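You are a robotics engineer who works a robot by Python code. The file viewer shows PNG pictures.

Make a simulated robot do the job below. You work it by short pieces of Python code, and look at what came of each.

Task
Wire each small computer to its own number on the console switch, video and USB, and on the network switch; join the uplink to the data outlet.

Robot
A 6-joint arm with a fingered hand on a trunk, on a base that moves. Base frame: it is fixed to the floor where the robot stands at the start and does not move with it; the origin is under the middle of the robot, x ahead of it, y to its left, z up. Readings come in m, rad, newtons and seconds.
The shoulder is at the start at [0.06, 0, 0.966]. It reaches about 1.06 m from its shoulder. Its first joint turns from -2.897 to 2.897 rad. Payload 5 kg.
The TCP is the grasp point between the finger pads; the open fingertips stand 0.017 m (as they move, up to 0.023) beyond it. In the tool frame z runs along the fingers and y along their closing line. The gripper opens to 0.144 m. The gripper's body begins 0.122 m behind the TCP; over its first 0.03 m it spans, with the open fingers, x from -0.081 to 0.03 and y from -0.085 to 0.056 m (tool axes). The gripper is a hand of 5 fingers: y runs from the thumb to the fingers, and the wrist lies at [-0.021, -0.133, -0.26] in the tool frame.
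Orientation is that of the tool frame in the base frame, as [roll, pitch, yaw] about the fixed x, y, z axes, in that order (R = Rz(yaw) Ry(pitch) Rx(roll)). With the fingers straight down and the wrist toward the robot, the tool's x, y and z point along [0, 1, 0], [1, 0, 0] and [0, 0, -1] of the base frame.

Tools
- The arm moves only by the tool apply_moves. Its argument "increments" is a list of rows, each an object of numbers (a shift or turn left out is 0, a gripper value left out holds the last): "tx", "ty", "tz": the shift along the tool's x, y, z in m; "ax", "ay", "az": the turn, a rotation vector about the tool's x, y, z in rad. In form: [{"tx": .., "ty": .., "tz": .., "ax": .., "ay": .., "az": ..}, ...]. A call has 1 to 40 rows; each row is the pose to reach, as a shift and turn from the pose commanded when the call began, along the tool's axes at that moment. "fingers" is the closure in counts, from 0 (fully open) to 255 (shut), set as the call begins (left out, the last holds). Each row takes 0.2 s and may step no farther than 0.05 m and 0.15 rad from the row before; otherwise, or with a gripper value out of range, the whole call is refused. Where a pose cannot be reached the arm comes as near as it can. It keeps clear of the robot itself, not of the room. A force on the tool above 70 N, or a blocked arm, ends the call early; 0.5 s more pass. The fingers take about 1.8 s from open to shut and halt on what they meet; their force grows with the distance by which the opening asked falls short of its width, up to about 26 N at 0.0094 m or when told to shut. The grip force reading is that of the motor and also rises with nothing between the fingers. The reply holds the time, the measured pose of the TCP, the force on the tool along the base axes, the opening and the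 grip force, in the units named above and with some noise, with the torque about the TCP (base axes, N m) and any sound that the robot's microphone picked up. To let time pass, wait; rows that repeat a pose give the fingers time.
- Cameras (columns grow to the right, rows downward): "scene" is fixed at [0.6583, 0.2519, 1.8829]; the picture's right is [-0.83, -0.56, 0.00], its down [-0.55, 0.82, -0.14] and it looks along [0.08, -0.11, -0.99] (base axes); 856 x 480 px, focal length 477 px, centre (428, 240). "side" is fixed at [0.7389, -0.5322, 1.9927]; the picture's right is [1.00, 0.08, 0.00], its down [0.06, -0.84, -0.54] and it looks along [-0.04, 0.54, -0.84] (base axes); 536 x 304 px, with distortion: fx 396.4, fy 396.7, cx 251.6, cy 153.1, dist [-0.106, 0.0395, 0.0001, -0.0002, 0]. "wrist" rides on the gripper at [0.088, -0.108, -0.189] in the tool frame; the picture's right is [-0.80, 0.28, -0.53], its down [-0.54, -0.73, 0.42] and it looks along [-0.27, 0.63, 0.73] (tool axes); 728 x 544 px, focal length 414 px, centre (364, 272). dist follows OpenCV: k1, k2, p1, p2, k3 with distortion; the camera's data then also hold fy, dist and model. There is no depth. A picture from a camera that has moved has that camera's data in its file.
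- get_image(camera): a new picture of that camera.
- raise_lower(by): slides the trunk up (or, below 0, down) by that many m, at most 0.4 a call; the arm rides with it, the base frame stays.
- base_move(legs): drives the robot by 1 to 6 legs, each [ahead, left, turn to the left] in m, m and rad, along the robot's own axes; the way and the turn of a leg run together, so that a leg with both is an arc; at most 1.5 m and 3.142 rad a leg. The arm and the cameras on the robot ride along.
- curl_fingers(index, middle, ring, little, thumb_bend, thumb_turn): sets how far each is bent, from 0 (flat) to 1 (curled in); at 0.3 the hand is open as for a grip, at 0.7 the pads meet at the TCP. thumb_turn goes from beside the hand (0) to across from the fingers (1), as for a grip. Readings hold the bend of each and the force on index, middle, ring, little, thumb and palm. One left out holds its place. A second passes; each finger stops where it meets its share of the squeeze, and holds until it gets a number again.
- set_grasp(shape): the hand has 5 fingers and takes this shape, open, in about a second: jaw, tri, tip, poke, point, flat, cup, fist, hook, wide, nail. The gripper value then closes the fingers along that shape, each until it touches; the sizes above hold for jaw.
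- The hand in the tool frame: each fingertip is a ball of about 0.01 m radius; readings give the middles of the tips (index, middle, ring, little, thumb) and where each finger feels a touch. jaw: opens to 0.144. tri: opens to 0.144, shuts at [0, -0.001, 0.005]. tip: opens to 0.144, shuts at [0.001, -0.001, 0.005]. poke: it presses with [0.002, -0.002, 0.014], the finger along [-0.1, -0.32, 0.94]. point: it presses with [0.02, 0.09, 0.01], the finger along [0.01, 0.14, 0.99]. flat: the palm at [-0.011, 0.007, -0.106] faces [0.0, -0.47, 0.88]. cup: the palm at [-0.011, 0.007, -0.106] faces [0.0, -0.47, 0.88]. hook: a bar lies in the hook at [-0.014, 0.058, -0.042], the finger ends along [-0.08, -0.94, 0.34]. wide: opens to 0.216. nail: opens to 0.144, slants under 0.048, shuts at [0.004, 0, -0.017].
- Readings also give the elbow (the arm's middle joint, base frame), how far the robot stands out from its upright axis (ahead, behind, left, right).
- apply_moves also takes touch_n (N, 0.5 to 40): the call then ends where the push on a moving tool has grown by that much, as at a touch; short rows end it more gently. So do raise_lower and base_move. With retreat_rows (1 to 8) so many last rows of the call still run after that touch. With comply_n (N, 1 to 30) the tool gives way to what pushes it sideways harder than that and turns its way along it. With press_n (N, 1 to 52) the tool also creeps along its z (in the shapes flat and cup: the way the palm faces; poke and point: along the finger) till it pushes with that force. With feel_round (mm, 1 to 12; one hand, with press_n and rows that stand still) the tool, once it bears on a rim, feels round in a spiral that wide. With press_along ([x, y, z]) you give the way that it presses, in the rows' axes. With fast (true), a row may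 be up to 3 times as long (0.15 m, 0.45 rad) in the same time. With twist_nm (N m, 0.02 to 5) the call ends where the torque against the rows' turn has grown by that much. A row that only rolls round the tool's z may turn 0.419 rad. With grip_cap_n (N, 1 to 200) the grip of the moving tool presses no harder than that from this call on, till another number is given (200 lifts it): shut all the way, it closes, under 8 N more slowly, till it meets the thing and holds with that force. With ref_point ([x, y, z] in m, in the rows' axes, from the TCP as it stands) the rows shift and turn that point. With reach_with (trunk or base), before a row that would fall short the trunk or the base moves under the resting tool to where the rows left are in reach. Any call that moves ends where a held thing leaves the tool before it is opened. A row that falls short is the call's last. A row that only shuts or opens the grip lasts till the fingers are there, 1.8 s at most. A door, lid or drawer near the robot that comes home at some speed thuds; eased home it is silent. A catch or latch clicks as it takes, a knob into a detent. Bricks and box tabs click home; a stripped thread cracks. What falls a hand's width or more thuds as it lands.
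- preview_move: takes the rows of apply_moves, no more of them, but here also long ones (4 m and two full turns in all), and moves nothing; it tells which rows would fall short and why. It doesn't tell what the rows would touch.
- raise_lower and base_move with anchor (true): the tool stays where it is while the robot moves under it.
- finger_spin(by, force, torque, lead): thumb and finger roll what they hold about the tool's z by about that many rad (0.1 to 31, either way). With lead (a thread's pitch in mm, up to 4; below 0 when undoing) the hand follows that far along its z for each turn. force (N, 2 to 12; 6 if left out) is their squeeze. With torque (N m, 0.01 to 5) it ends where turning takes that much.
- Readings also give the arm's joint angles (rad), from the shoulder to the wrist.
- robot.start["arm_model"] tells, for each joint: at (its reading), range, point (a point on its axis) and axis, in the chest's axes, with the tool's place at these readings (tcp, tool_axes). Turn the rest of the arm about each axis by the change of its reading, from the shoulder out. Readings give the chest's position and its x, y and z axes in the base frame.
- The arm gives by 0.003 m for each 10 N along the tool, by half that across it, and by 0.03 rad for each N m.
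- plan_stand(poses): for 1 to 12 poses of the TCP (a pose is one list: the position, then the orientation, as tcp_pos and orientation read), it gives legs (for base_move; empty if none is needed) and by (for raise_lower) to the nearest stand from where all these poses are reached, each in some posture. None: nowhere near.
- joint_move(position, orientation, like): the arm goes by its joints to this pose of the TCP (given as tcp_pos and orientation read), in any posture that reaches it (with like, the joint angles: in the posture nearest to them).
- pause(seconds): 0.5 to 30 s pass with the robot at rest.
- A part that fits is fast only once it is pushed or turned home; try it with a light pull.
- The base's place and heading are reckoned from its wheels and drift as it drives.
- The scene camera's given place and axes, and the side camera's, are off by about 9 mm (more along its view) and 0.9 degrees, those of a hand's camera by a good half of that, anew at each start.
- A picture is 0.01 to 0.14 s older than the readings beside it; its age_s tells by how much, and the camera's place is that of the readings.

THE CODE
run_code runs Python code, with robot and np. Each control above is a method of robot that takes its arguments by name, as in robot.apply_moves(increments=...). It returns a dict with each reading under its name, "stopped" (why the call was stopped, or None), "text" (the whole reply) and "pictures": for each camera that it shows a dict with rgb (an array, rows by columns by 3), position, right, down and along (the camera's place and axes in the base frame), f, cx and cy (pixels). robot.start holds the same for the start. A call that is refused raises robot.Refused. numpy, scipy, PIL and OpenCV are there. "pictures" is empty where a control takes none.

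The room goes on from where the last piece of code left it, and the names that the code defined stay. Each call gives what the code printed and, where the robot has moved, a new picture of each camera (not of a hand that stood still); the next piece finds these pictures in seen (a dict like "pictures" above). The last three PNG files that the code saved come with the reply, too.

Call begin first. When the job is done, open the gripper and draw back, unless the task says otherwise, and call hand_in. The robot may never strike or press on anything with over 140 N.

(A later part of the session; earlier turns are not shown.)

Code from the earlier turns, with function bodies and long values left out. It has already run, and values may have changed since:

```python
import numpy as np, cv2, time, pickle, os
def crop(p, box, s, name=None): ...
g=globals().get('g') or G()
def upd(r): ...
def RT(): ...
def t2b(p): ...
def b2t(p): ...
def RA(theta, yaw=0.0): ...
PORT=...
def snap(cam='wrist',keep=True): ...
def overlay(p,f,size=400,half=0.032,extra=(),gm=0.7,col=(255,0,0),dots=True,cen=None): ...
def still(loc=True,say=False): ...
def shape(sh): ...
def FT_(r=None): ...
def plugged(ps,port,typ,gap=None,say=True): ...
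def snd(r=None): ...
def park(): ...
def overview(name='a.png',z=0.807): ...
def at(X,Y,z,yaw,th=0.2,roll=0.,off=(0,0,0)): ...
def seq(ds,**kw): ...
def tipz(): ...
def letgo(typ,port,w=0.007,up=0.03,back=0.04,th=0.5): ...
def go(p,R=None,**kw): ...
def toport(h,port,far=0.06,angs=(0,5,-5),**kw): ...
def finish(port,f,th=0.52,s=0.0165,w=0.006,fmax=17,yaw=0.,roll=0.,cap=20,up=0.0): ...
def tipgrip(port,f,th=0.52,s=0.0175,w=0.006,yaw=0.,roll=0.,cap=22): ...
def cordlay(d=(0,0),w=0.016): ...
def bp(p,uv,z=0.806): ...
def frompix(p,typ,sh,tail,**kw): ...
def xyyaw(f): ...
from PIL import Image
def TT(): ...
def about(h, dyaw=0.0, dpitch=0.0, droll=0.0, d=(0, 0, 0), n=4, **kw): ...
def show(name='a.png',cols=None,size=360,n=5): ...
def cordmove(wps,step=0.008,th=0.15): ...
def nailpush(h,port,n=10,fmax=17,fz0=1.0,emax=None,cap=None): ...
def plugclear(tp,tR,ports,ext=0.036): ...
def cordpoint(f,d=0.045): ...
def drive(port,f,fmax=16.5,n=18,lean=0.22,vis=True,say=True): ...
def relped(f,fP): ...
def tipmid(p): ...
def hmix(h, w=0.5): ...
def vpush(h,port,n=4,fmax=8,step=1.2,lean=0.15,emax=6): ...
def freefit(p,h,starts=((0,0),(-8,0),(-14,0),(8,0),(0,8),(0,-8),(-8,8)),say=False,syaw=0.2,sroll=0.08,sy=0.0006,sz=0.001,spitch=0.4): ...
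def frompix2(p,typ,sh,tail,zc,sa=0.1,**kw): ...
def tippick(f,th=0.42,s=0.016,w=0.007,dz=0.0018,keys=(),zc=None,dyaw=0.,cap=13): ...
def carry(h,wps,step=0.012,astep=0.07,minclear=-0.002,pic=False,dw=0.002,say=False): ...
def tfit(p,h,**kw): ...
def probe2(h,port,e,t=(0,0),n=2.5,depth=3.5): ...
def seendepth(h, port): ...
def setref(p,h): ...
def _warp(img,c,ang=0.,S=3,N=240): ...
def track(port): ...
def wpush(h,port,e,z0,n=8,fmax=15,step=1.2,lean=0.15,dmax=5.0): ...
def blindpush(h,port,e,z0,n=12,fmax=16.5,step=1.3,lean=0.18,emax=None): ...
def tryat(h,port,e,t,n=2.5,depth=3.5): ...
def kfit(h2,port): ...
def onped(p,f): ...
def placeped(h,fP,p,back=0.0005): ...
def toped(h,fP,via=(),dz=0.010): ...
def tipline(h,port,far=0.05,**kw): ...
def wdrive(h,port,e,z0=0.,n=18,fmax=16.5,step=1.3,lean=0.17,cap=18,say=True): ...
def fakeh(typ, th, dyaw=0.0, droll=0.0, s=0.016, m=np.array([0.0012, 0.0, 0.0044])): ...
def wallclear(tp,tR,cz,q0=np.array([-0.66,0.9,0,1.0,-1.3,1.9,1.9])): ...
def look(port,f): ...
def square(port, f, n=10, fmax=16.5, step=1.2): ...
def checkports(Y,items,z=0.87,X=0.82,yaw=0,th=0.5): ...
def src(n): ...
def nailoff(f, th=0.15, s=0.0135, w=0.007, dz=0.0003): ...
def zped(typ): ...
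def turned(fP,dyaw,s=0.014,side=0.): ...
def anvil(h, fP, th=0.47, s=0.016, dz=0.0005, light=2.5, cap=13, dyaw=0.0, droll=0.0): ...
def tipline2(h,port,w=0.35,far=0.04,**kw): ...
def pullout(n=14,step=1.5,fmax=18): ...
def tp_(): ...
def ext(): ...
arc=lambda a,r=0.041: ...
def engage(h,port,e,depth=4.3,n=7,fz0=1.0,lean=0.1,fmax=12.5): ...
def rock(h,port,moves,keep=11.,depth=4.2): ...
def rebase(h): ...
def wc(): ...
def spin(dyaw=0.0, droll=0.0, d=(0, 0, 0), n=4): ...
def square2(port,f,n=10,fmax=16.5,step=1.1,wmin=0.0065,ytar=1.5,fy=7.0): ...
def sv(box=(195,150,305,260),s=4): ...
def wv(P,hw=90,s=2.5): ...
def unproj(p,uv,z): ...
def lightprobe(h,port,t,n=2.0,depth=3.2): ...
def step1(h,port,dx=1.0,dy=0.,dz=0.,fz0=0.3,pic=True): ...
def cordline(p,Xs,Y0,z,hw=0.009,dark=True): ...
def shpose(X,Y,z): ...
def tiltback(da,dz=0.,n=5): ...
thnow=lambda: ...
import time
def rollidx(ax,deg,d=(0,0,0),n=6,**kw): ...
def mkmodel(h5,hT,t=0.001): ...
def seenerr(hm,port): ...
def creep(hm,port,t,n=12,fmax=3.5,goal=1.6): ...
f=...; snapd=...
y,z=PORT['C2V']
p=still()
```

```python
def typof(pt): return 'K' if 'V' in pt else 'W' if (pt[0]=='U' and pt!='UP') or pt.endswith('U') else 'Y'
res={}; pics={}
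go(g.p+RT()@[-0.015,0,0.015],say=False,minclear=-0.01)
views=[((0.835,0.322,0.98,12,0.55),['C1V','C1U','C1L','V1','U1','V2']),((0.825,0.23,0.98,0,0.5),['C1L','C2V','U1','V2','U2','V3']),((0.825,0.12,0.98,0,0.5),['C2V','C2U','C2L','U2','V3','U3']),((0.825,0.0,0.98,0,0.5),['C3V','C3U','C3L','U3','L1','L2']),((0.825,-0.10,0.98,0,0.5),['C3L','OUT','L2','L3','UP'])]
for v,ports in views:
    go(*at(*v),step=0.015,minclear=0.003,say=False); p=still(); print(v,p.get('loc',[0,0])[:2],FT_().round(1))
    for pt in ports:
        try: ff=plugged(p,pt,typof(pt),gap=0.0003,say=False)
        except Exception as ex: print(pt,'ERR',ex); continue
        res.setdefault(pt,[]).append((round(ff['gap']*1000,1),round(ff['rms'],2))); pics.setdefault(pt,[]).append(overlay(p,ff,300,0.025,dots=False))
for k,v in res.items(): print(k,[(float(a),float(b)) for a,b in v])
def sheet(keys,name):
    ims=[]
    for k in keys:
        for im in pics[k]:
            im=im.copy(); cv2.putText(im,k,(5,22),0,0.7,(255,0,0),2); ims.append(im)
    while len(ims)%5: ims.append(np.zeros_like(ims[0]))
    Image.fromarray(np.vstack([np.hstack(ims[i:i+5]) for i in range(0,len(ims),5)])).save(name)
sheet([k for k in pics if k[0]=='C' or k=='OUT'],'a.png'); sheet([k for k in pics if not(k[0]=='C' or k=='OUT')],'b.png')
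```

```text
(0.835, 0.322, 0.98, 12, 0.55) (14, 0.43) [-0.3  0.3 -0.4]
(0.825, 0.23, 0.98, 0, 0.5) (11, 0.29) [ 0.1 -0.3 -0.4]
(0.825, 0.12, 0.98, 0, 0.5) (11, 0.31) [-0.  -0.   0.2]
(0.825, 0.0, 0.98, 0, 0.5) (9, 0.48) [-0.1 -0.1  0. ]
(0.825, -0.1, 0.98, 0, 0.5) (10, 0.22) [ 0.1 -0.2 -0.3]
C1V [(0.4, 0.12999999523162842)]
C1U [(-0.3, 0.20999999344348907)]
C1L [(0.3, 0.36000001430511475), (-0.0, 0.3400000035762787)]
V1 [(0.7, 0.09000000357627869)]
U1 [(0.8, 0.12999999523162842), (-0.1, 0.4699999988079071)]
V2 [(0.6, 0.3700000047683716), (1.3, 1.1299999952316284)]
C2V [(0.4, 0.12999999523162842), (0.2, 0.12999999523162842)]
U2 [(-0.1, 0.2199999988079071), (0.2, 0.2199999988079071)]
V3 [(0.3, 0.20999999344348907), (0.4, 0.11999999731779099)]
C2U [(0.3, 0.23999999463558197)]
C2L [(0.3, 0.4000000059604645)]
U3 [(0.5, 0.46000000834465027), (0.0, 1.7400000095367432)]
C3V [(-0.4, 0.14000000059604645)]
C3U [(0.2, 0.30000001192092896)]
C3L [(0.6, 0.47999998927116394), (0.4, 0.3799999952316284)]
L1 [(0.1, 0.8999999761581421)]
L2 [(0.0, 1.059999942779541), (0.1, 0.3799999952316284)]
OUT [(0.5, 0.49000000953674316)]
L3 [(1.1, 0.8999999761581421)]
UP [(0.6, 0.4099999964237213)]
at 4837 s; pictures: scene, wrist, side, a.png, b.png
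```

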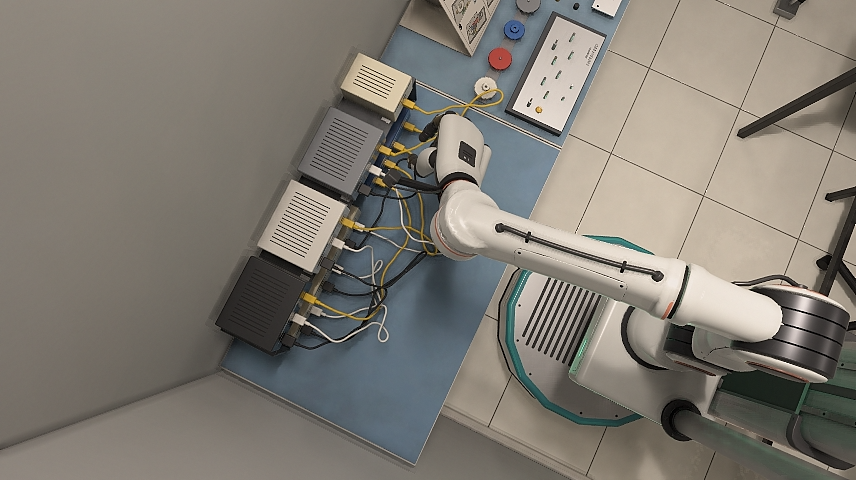

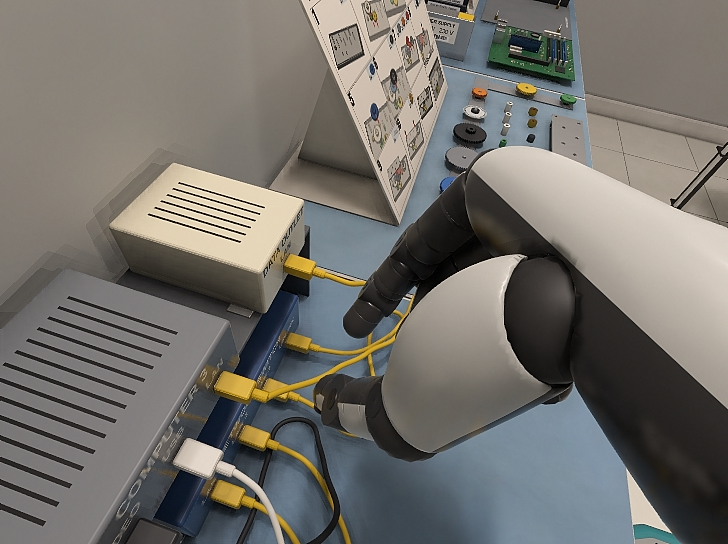

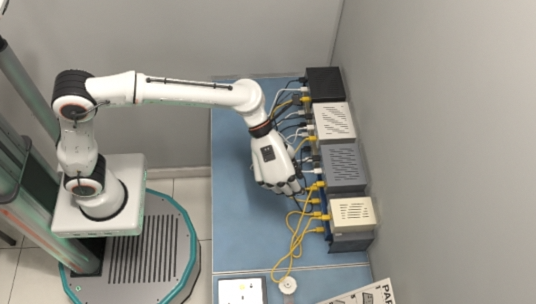

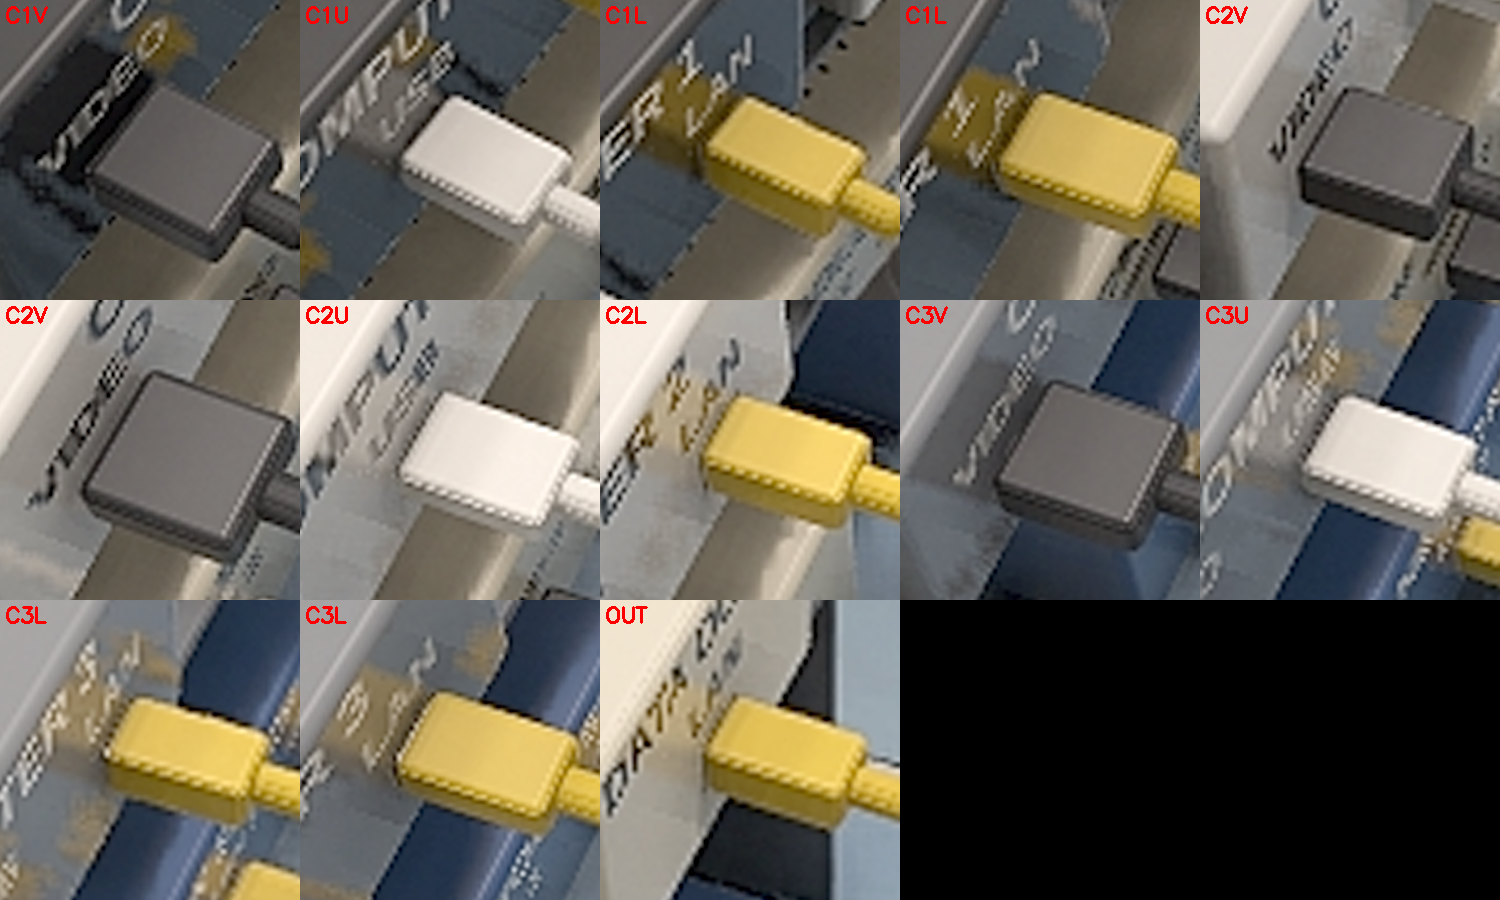

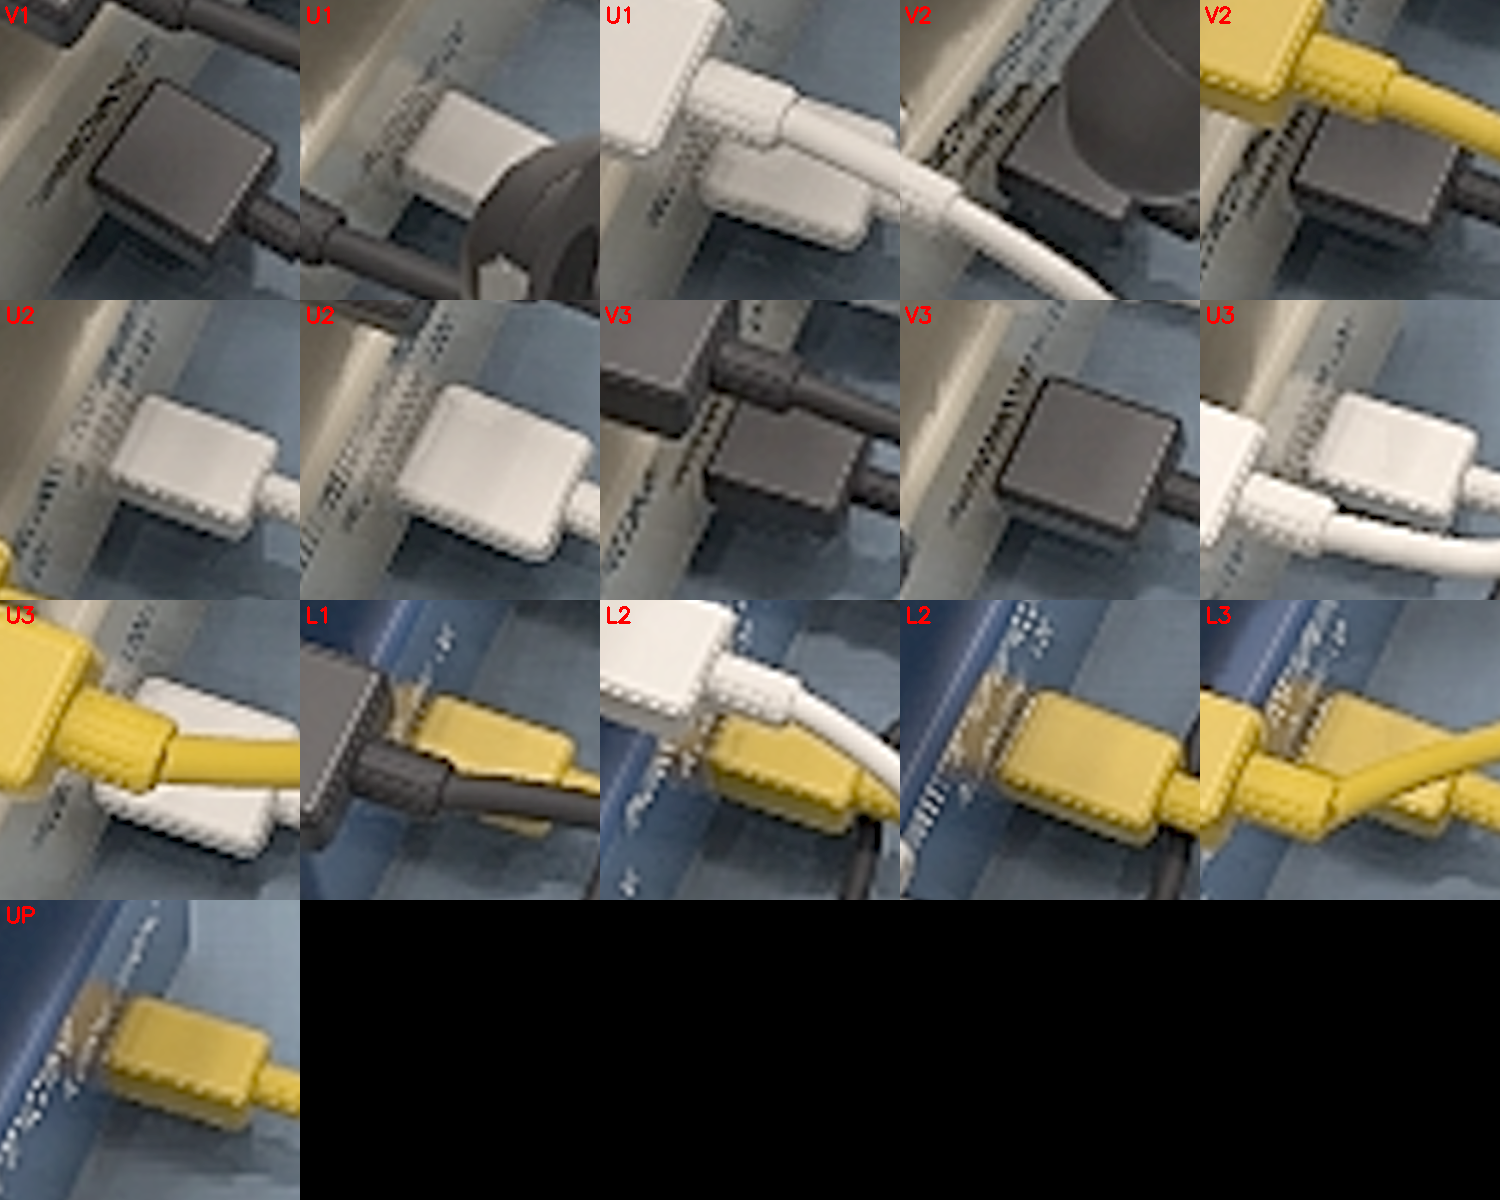

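```python
res2={}; pics={}
views=[((0.825,-0.145,0.98,0,0.5),['L3','UP','L2','OUT']),((0.825,-0.175,0.98,0,0.5),['L3','UP','OUT']),((0.825,-0.055,0.98,0,0.5),['L1','L2','L3','C3L']),((0.825,0.04,0.98,0,0.5),['L1','U3']),((0.825,0.17,0.98,0,0.5),['V2','U1']),((0.825,0.275,0.98,6,0.52),['V2','U1','V1'])]
for v,ports in views:
    go(*at(*v),step=0.015,minclear=0.003,say=False); p=still(); print(v,p.get('loc',[0,0])[:2],FT_().round(1))
    for pt in ports:
        try: ff=plugged(p,pt,typof(pt),gap=0.0003,say=False)
        except Exception as ex: print(pt,'ERR',ex); continue
        res2.setdefault(pt,[]).append((round(ff['gap']*1000,1),round(float(ff['rms']),2))); pics.setdefault(pt,[]).append(overlay(p,ff,300,0.025,dots=False))
for k,v in res2.items(): print(k,[(float(a),float(b)) for a,b in v])
sheet(list(pics),'b.png')
```

```text
(0.825, -0.145, 0.98, 0, 0.5) (8, 0.25) [ 0.1 -0.  -0.2]
(0.825, -0.175, 0.98, 0, 0.5) (7, 0.36) [ 0.4  0.1 -0.2]
(0.825, -0.055, 0.98, 0, 0.5) (10, 0.29) [ 0.1 -0.  -0.1]
(0.825, 0.04, 0.98, 0, 0.5) (10, 0.32) [ 0.5 -0.1  0.1]
(0.825, 0.17, 0.98, 0, 0.5) (12, 0.28) [-0.4  0.3  0.4]
(0.825, 0.275, 0.98, 6, 0.52) (18, 0.37) [-0.2 -0.2  0.1]
L3 [(0.8, 0.64), (0.2, 0.46), (0.4, 0.67)]
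UP [(0.6, 0.43), (0.6, 0.44)]
L2 [(0.1, 0.42), (0.2, 0.63)]
OUT [(0.2, 0.46), (0.4, 0.43)]
L1 [(0.1, 0.41), (0.1, 0.66)]
C3L [(0.5, 0.47)]
U3 [(0.5, 0.23)]
V2 [(0.6, 0.33), (0.3, 0.11)]
U1 [(0.3, 9.0), (0.4, 0.17)]
V1 [(0.9, 0.18)]
at 4851 s; pictures: scene, wrist, side, b.png
```

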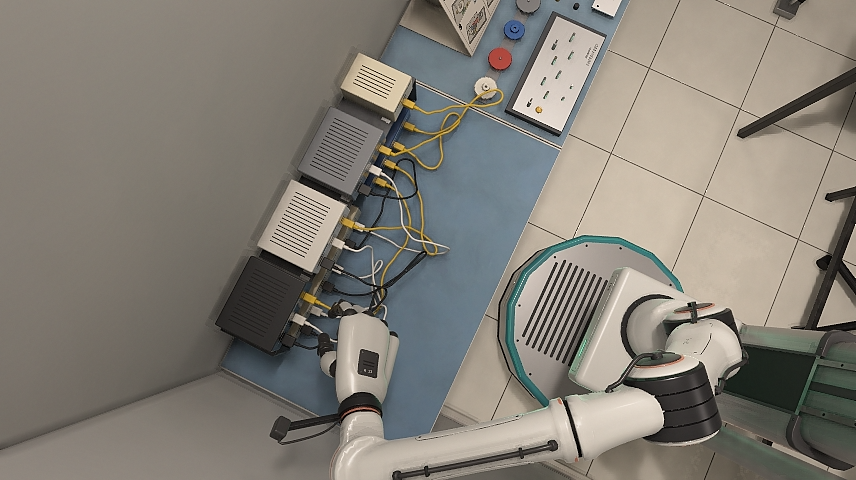

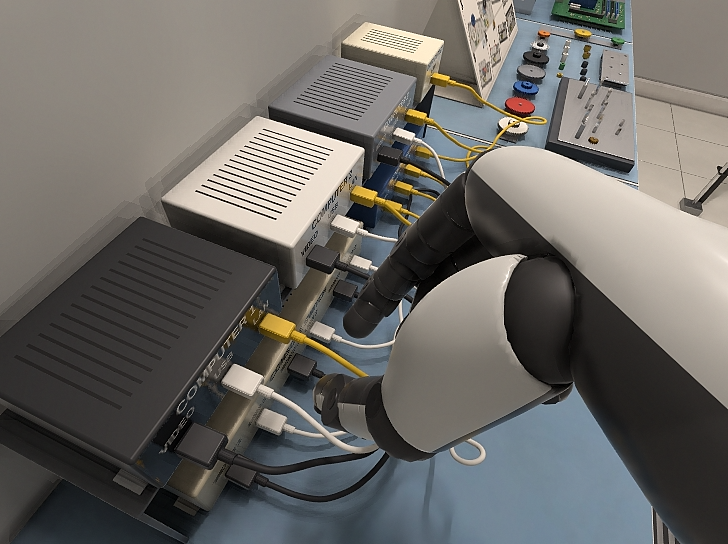

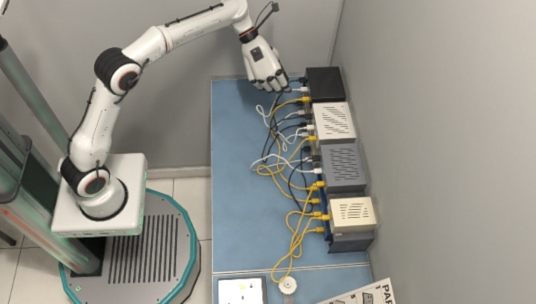

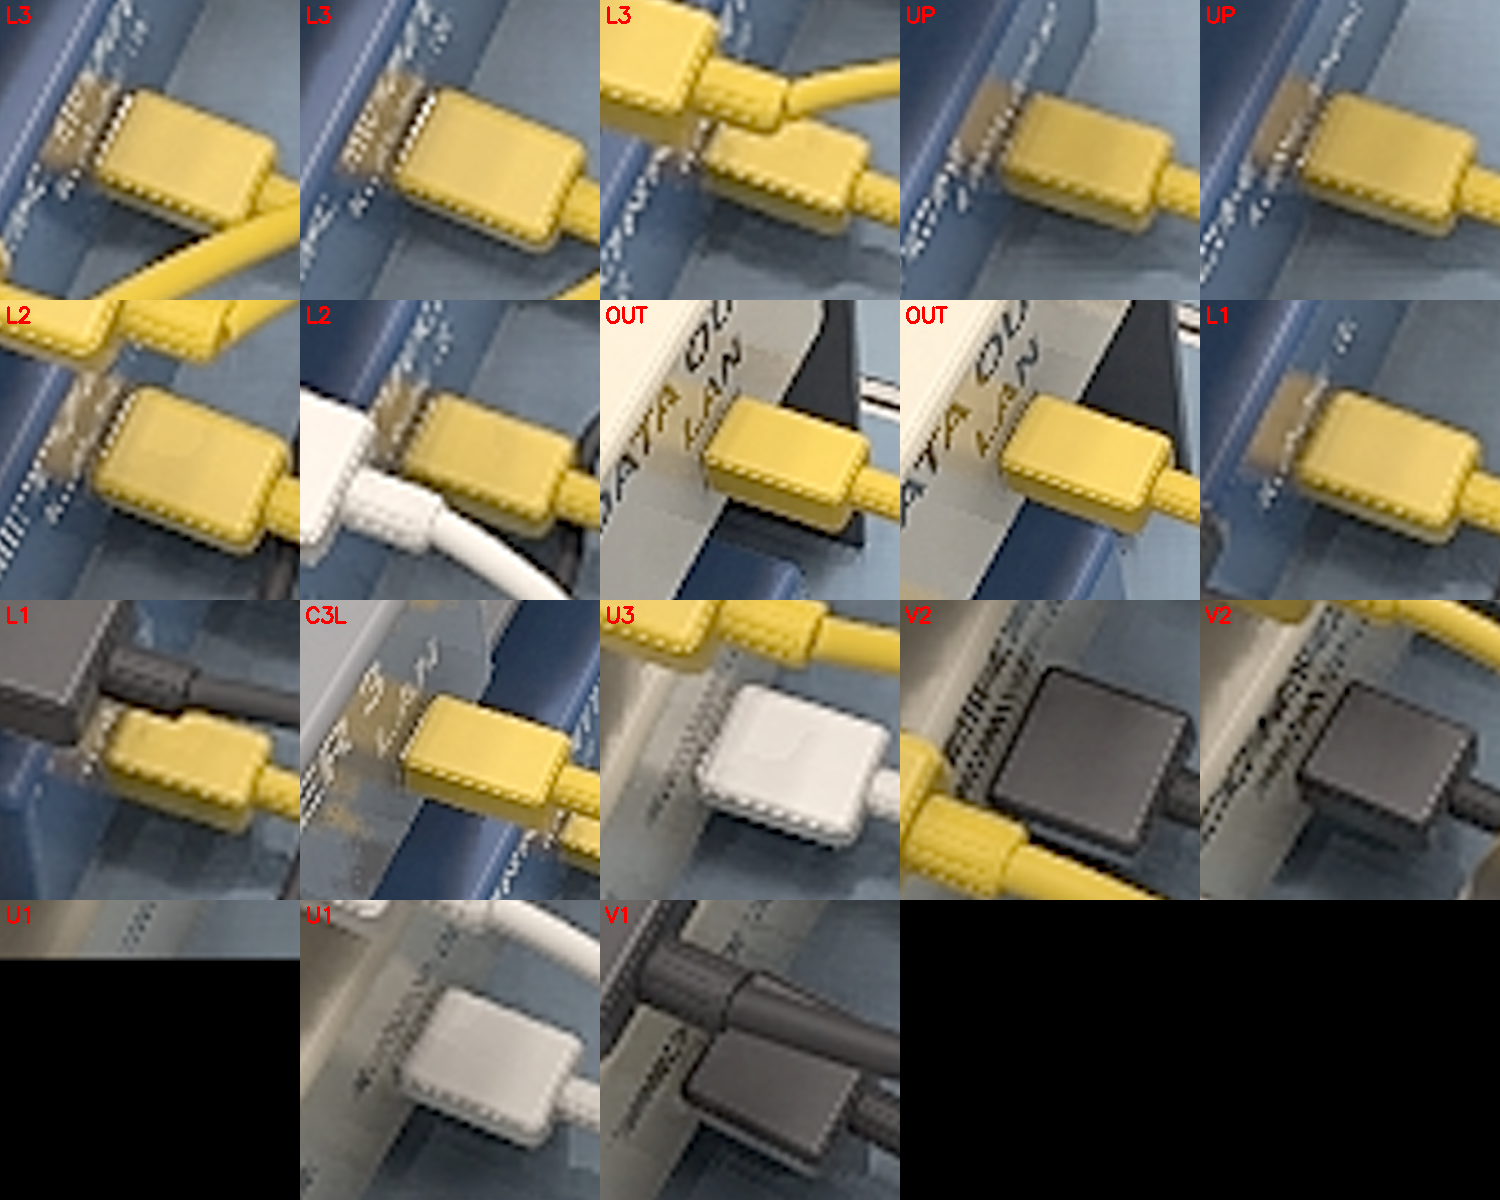

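```python
res3={}; pics={}
views=[((0.83,0.285,0.99,3,0.2),['V1','U1','C1V','C1U']),((0.83,0.215,0.99,0,0.2),['V1','U1','V2','C2V']),((0.83,0.11,0.99,0,0.2),['U2','V3','U3','C2U','C2L']),((0.83,0.0,0.99,0,0.2),['V3','U3','L1','C3V','C3U']),((0.83,-0.16,0.99,0,0.2),['L2','L3','UP','OUT','C3L'])]
for v,ports in views:
    go(*at(*v),step=0.015,minclear=0.012,say=False); p=still(); print(v,b2t(p['position']).round(3),p.get('loc',[0,0])[:2],FT_().round(1))
    for pt in ports:
        try: ff=plugged(p,pt,typof(pt),gap=0.0003,say=False)
        except Exception as ex: print(pt,'ERR',ex); continue
        res3.setdefault(pt,[]).append((round(ff['gap']*1000,1),round(float(ff['rms']),2))); pics.setdefault(pt,[]).append(overlay(p,ff,300,0.022,dots=False))
for k,v in res3.items(): print(k,[(float(a),float(b)) for a,b in v])
sheet(list(pics),'b.png')
```

```text
Traceback (most recent call last):
  File "code546", line 4, in <module>
    go(*at(*v),step=0.015,minclear=0.012,say=False); p=still(); print(v,b2t(p['position']).round(3),p.get('loc',[0,0])[:2],FT_().round(1))
    ~~^^^^^^^^^^^^^^^^^^^^^^^^^^^^^^^^^^^^^^^^^^^^^
RuntimeError: path not ok {'q': array([-0.6409,  0.9847,  0.    ,  0.3506, -1.6893,  2.5299,  1.0019]), 'err': 0.0052, 'lim': 0.316, 'jump': 0.34, 'clear': (np.float64(0.0397), 'w56', 'left')}
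at 4851 s; pictures: none, as the robot has not moved
```

```python
upd(robot.raise_lower(by=0.10,anchor=True)); print(g.cp,tipz())
for v,ports in views:
    try: go(*at(*v),step=0.015,minclear=0.012,say=False)
    except RuntimeError as ex: print(v,'skip',str(ex)[:200]); continue
    p=still(); print(v,b2t(p['position']).round(3),p.get('loc',[0,0])[:2],FT_().round(1))
    for pt in ports:
        try: ff=plugged(p,pt,typof(pt),gap=0.0003,say=False)
        except Exception as ex: print(pt,'ERR',ex); continue
        res3.setdefault(pt,[]).append((round(ff['gap']*1000,1),round(float(ff['rms']),2))); pics.setdefault(pt,[]).append(overlay(p,ff,300,0.022,dots=False))
for k,v in res3.items(): print(k,[(float(a),float(b)) for a,b in v])
sheet(list(pics),'b.png')
```

```text
[0.119  0.0103 1.0497] t 4853.4 ballz [179.5 179.9] touch-tip [None, None] ff 0.0 0.1 F [-0.1 -0.1 -0.5] w 0.0261
(0.83, 0.285, 0.99, 3, 0.2) [0.868 0.399 1.202] [0, 0] [ 0.2 -0.2  0.1]
(0.83, 0.215, 0.99, 0, 0.2) [0.874 0.326 1.201] [0, 0] [ 0.4 -0.2 -0.3]
(0.83, 0.11, 0.99, 0, 0.2) [0.874 0.222 1.201] [0, 0] [0.2 0.1 0.1]
(0.83, 0.0, 0.99, 0, 0.2) [0.871 0.11  1.202] [0, 0] [0.4 0.1 0.2]
(0.83, -0.16, 0.99, 0, 0.2) [ 0.872 -0.05   1.199] [0, 0] [-0.2 -0.7  0.1]
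V1 [(0.1, 0.31), (0.1, 0.14)]
U1 [(0.4, 0.19), (-0.6, 0.14)]
C1V [(0.7, 0.18)]
C1U [(-0.4, 0.16)]
V2 [(-0.7, 0.53)]
C2V [(0.0, 0.23)]
U2 [(-0.4, 0.24)]
V3 [(-1.4, 0.24), (-0.5, 0.2)]
U3 [(-0.4, 0.26), (-2.4, 0.67)]
C2U [(-0.5, 0.21)]
C2L [(-0.6, 0.39)]
L1 [(-3.8, 0.33)]
C3V [(-0.6, 0.18)]
C3U [(-0.4, 0.36)]
L2 [(0.9, 0.78)]
L3 [(1.0, 0.53)]
UP [(0.6, 0.51)]
OUT [(0.7, 0.38)]
C3L [(1.1, 0.49)]
at 4866 s; pictures: scene, wrist, side, b.png
```

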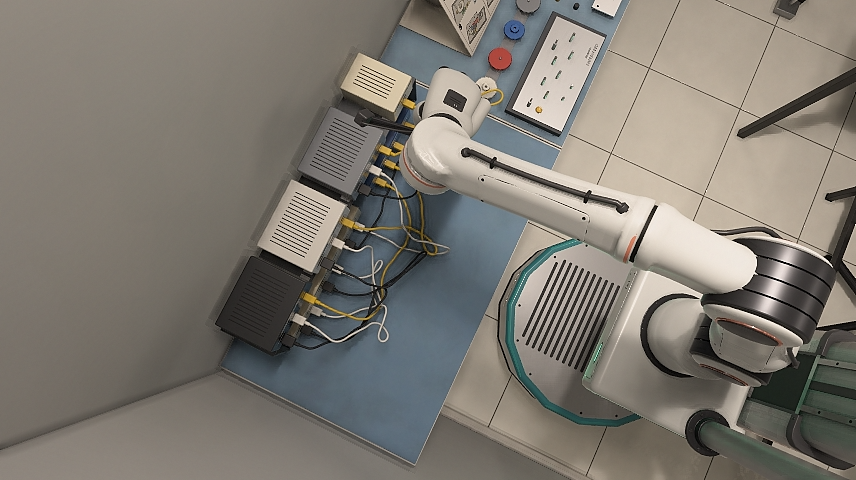

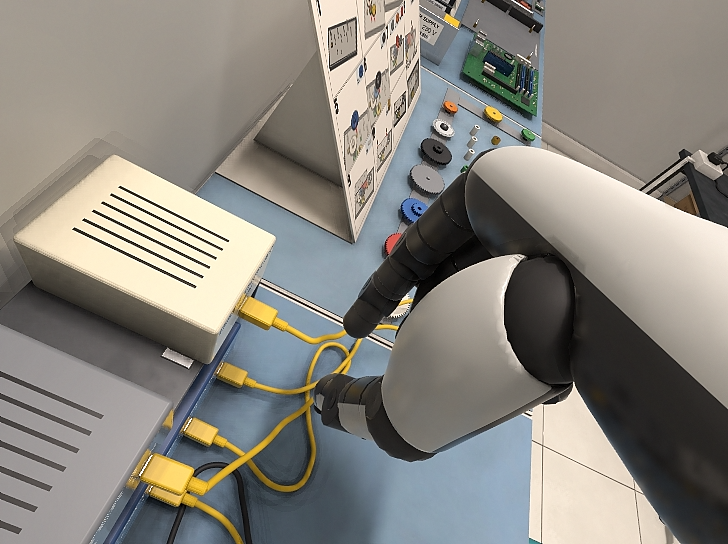

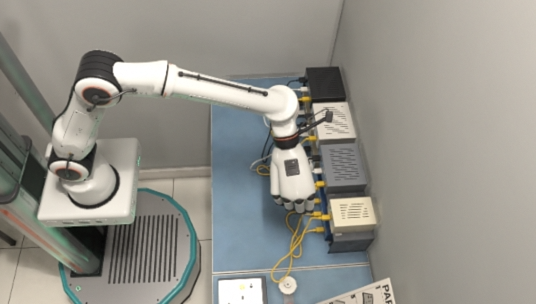

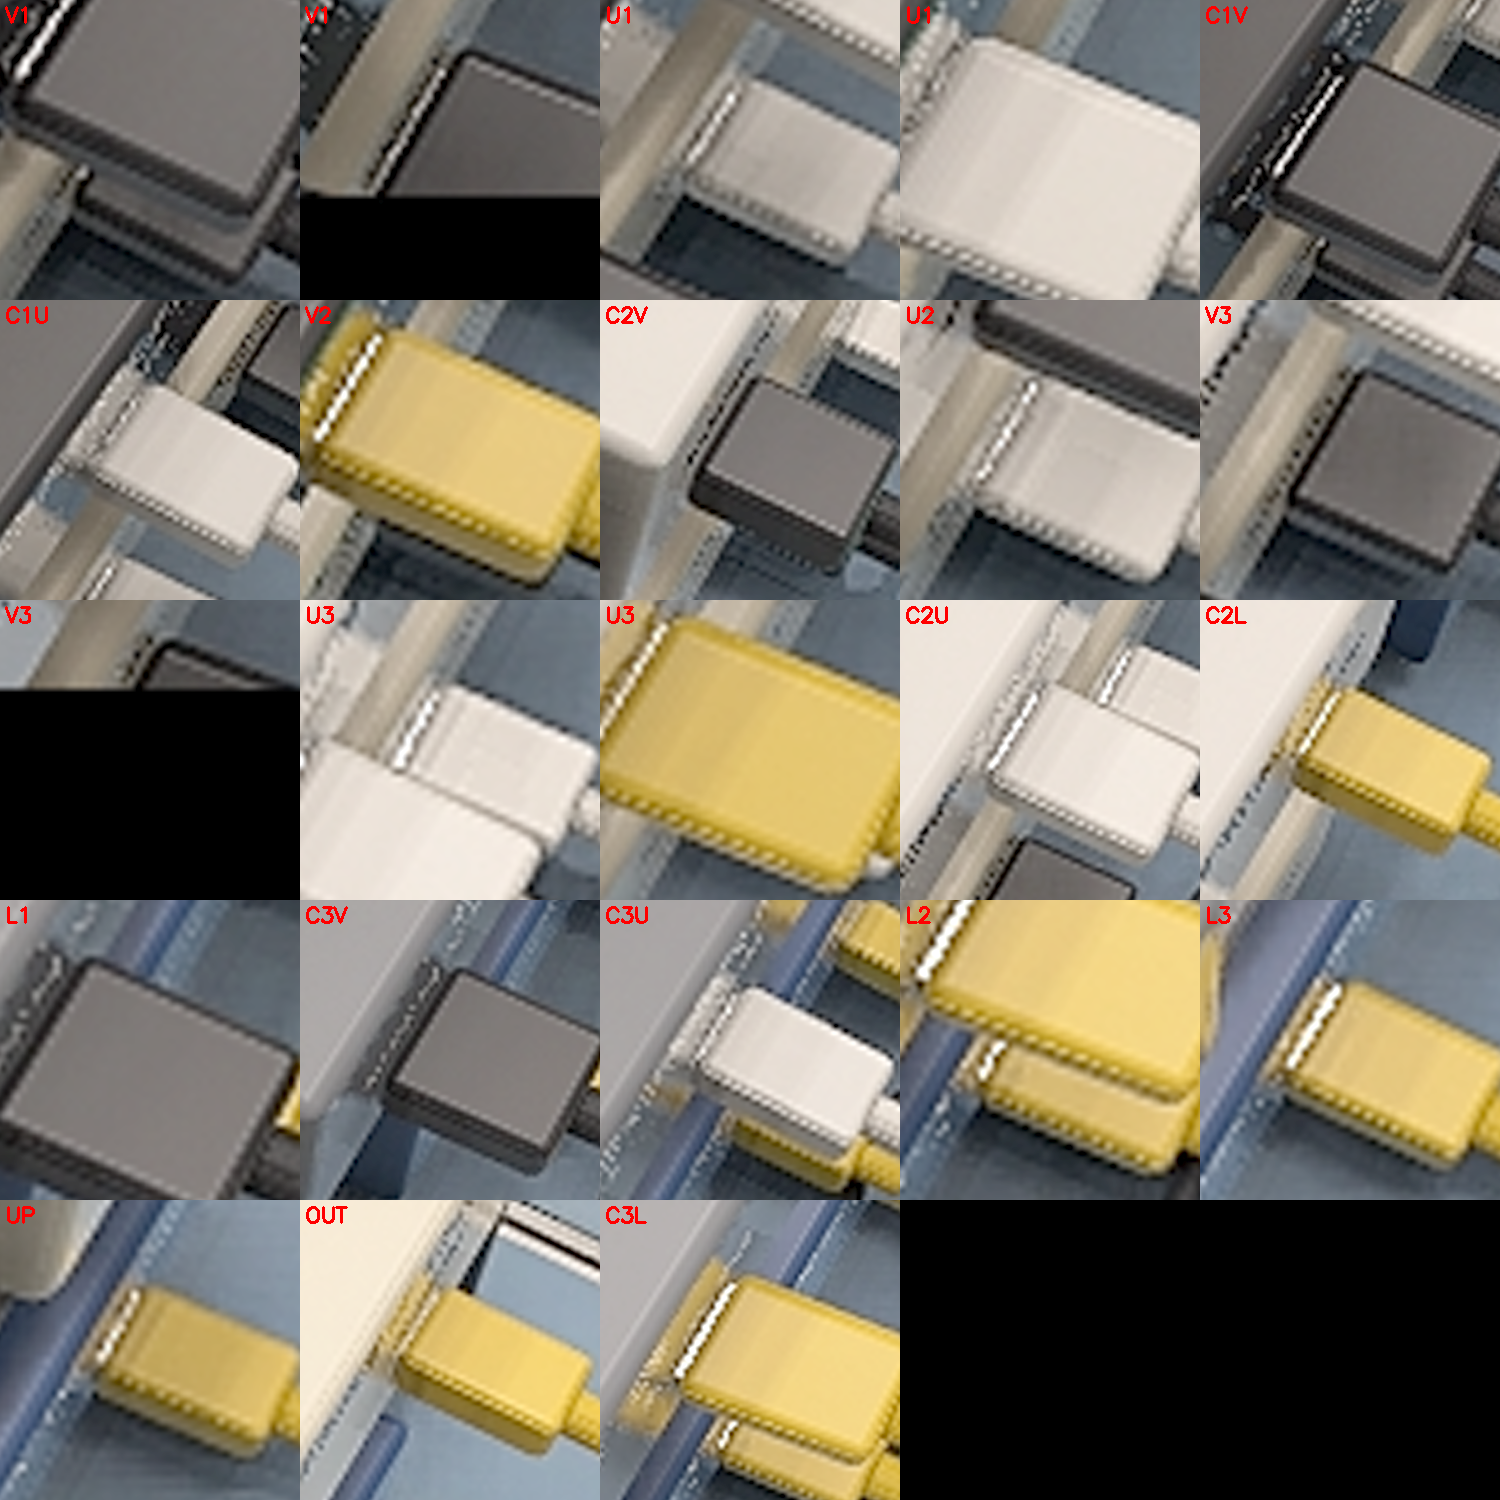

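```python
y,z=PORT['L3']
for th in (0.52,0.65,0.8):
    R=RA(th,0.); tp=t2b((0.9-0.0175,y,z))-R@np.array([0,-0.0005,0.005]); print(th,plugclear(tp,R,['C3L','C3U','OUT','L2','UP']))
go(*at(0.76,-0.10,1.0,20,0.45),step=0.015,minclear=0.012,say=False); p=still()
sv((255,165,345,300),5); g.ims.append(crop(snap('scene',keep=False),(360,70,520,210),4)); show(size=650)
```

```text
0.52 (0.0, 0.46, (np.float64(0.0208), 'hand(0.007, 0.046, -0.046)', 'dev'), {'C3L': (np.float64(0.0045), 'hand(0.012, -0.045, -0.11)'), 'C3U': (np.float64(0.031), 'hand(0.012, -0.045, -0.11)'), 'OUT': (np.float64(0.0135), 'hand(0.018, 0.047, -0.118)'), 'L2': (np.float64(0.0086), 'hand(0.002, -0.034, -0.024)'), 'UP': (np.float64(0.0064), 'hand(0.003, 0.031, -0.016)')})
0.65 (0.0, 0.11, (np.float64(0.0215), 'hand(-0.068, 0.016, -0.067)', 'table'), {'C3L': (np.float64(0.0188), 'hand(0.012, -0.045, -0.11)'), 'C3U': (np.float64(0.0396), 'hand(0.012, -0.045, -0.11)'), 'OUT': (np.float64(0.0276), 'hand(0.018, 0.047, -0.118)'), 'L2': (np.float64(0.0081), 'hand(0.002, -0.034, -0.024)'), 'UP': (np.float64(0.0059), 'hand(0.003, 0.031, -0.016)')})
0.8 (0.0, -0.27, (np.float64(0.0067), 'hand(-0.068, 0.016, -0.067)', 'table'), {'C3L': (np.float64(0.0351), 'hand(0.012, -0.045, -0.11)'), 'C3U': (np.float64(0.0516), 'hand(0.012, -0.045, -0.11)'), 'OUT': (np.float64(0.0438), 'hand(0.018, 0.047, -0.118)'), 'L2': (np.float64(0.0063), 'hand(0.002, -0.034, -0.024)'), 'UP': (np.float64(0.0055), 'hand(0.003, 0.031, -0.016)')})
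at 4870 s; pictures: scene, wrist, side, a.png
```

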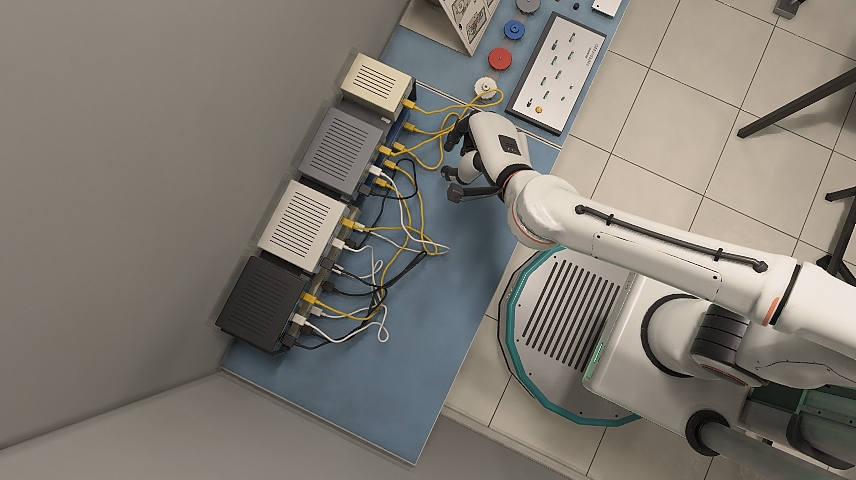

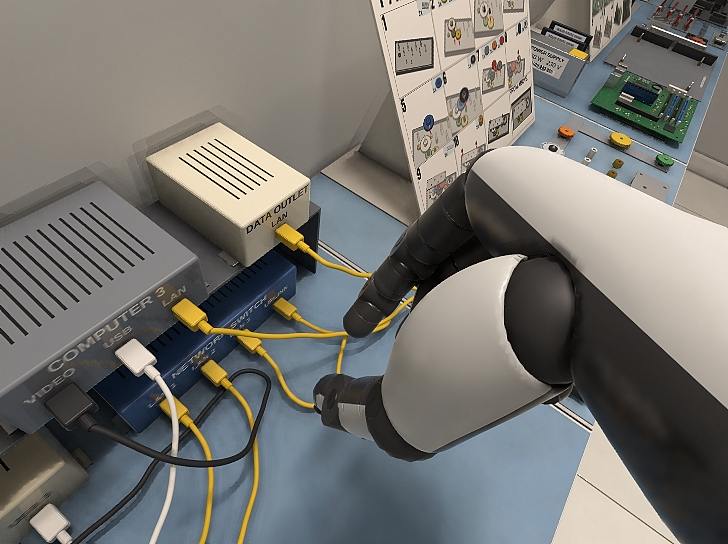

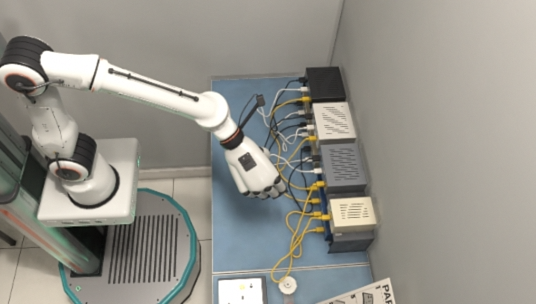

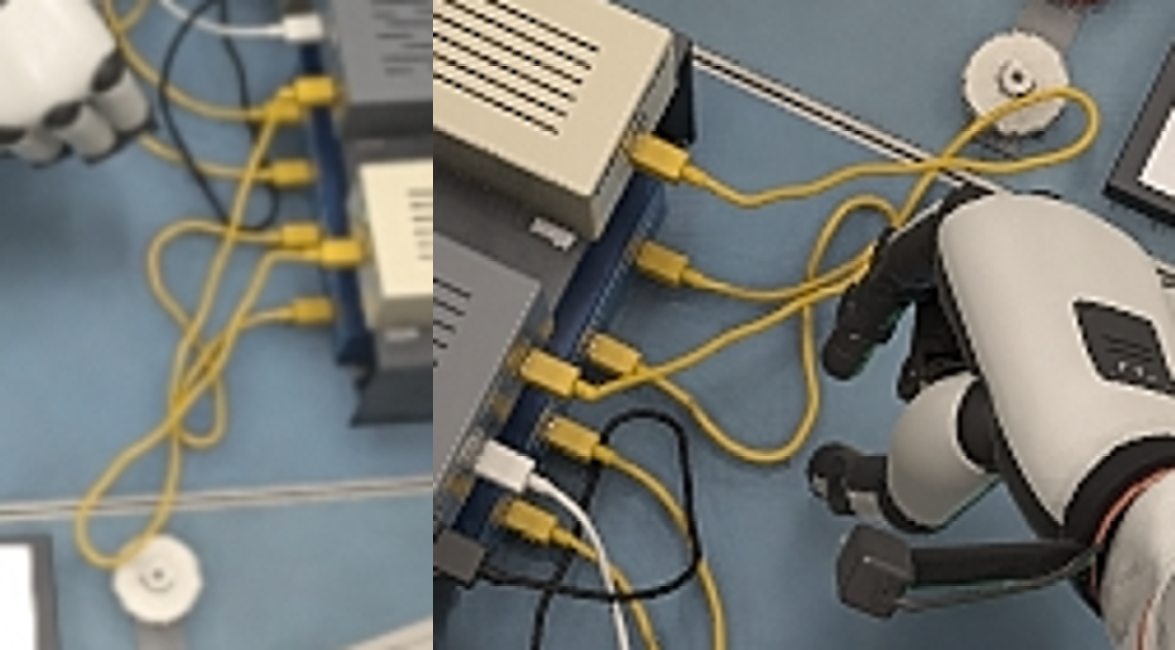

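```python
go(g.p+RT()@[-0.05,0,0.05],say=False); park(); shape('jaw'); upd(robot.apply_moves(increments=[dict(tx=0.0)]*3,fingers=0,grip_cap_n=200)); upd(robot.pause(seconds=3)); print(tipz())
ps=overview('o.png'); s0=robot.start['pictures']['scene']['rgb']; s1=ps['rgb']
box=(200,0,640,480); Image.fromarray(np.hstack([crop(dict(rgb=s0),box,2),crop(dict(rgb=s1),box,2)])).save('c.png'); print(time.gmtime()[3:5])
```

```text
t 4880.9 ballz [272.9 273.8] touch-tip [None, None] ff 0.0 0.0 F [-0.1  0.1 -0.1] w 0.1369
(10, 41)
at 4881 s; pictures: scene, wrist, side, o.png, c.png
```

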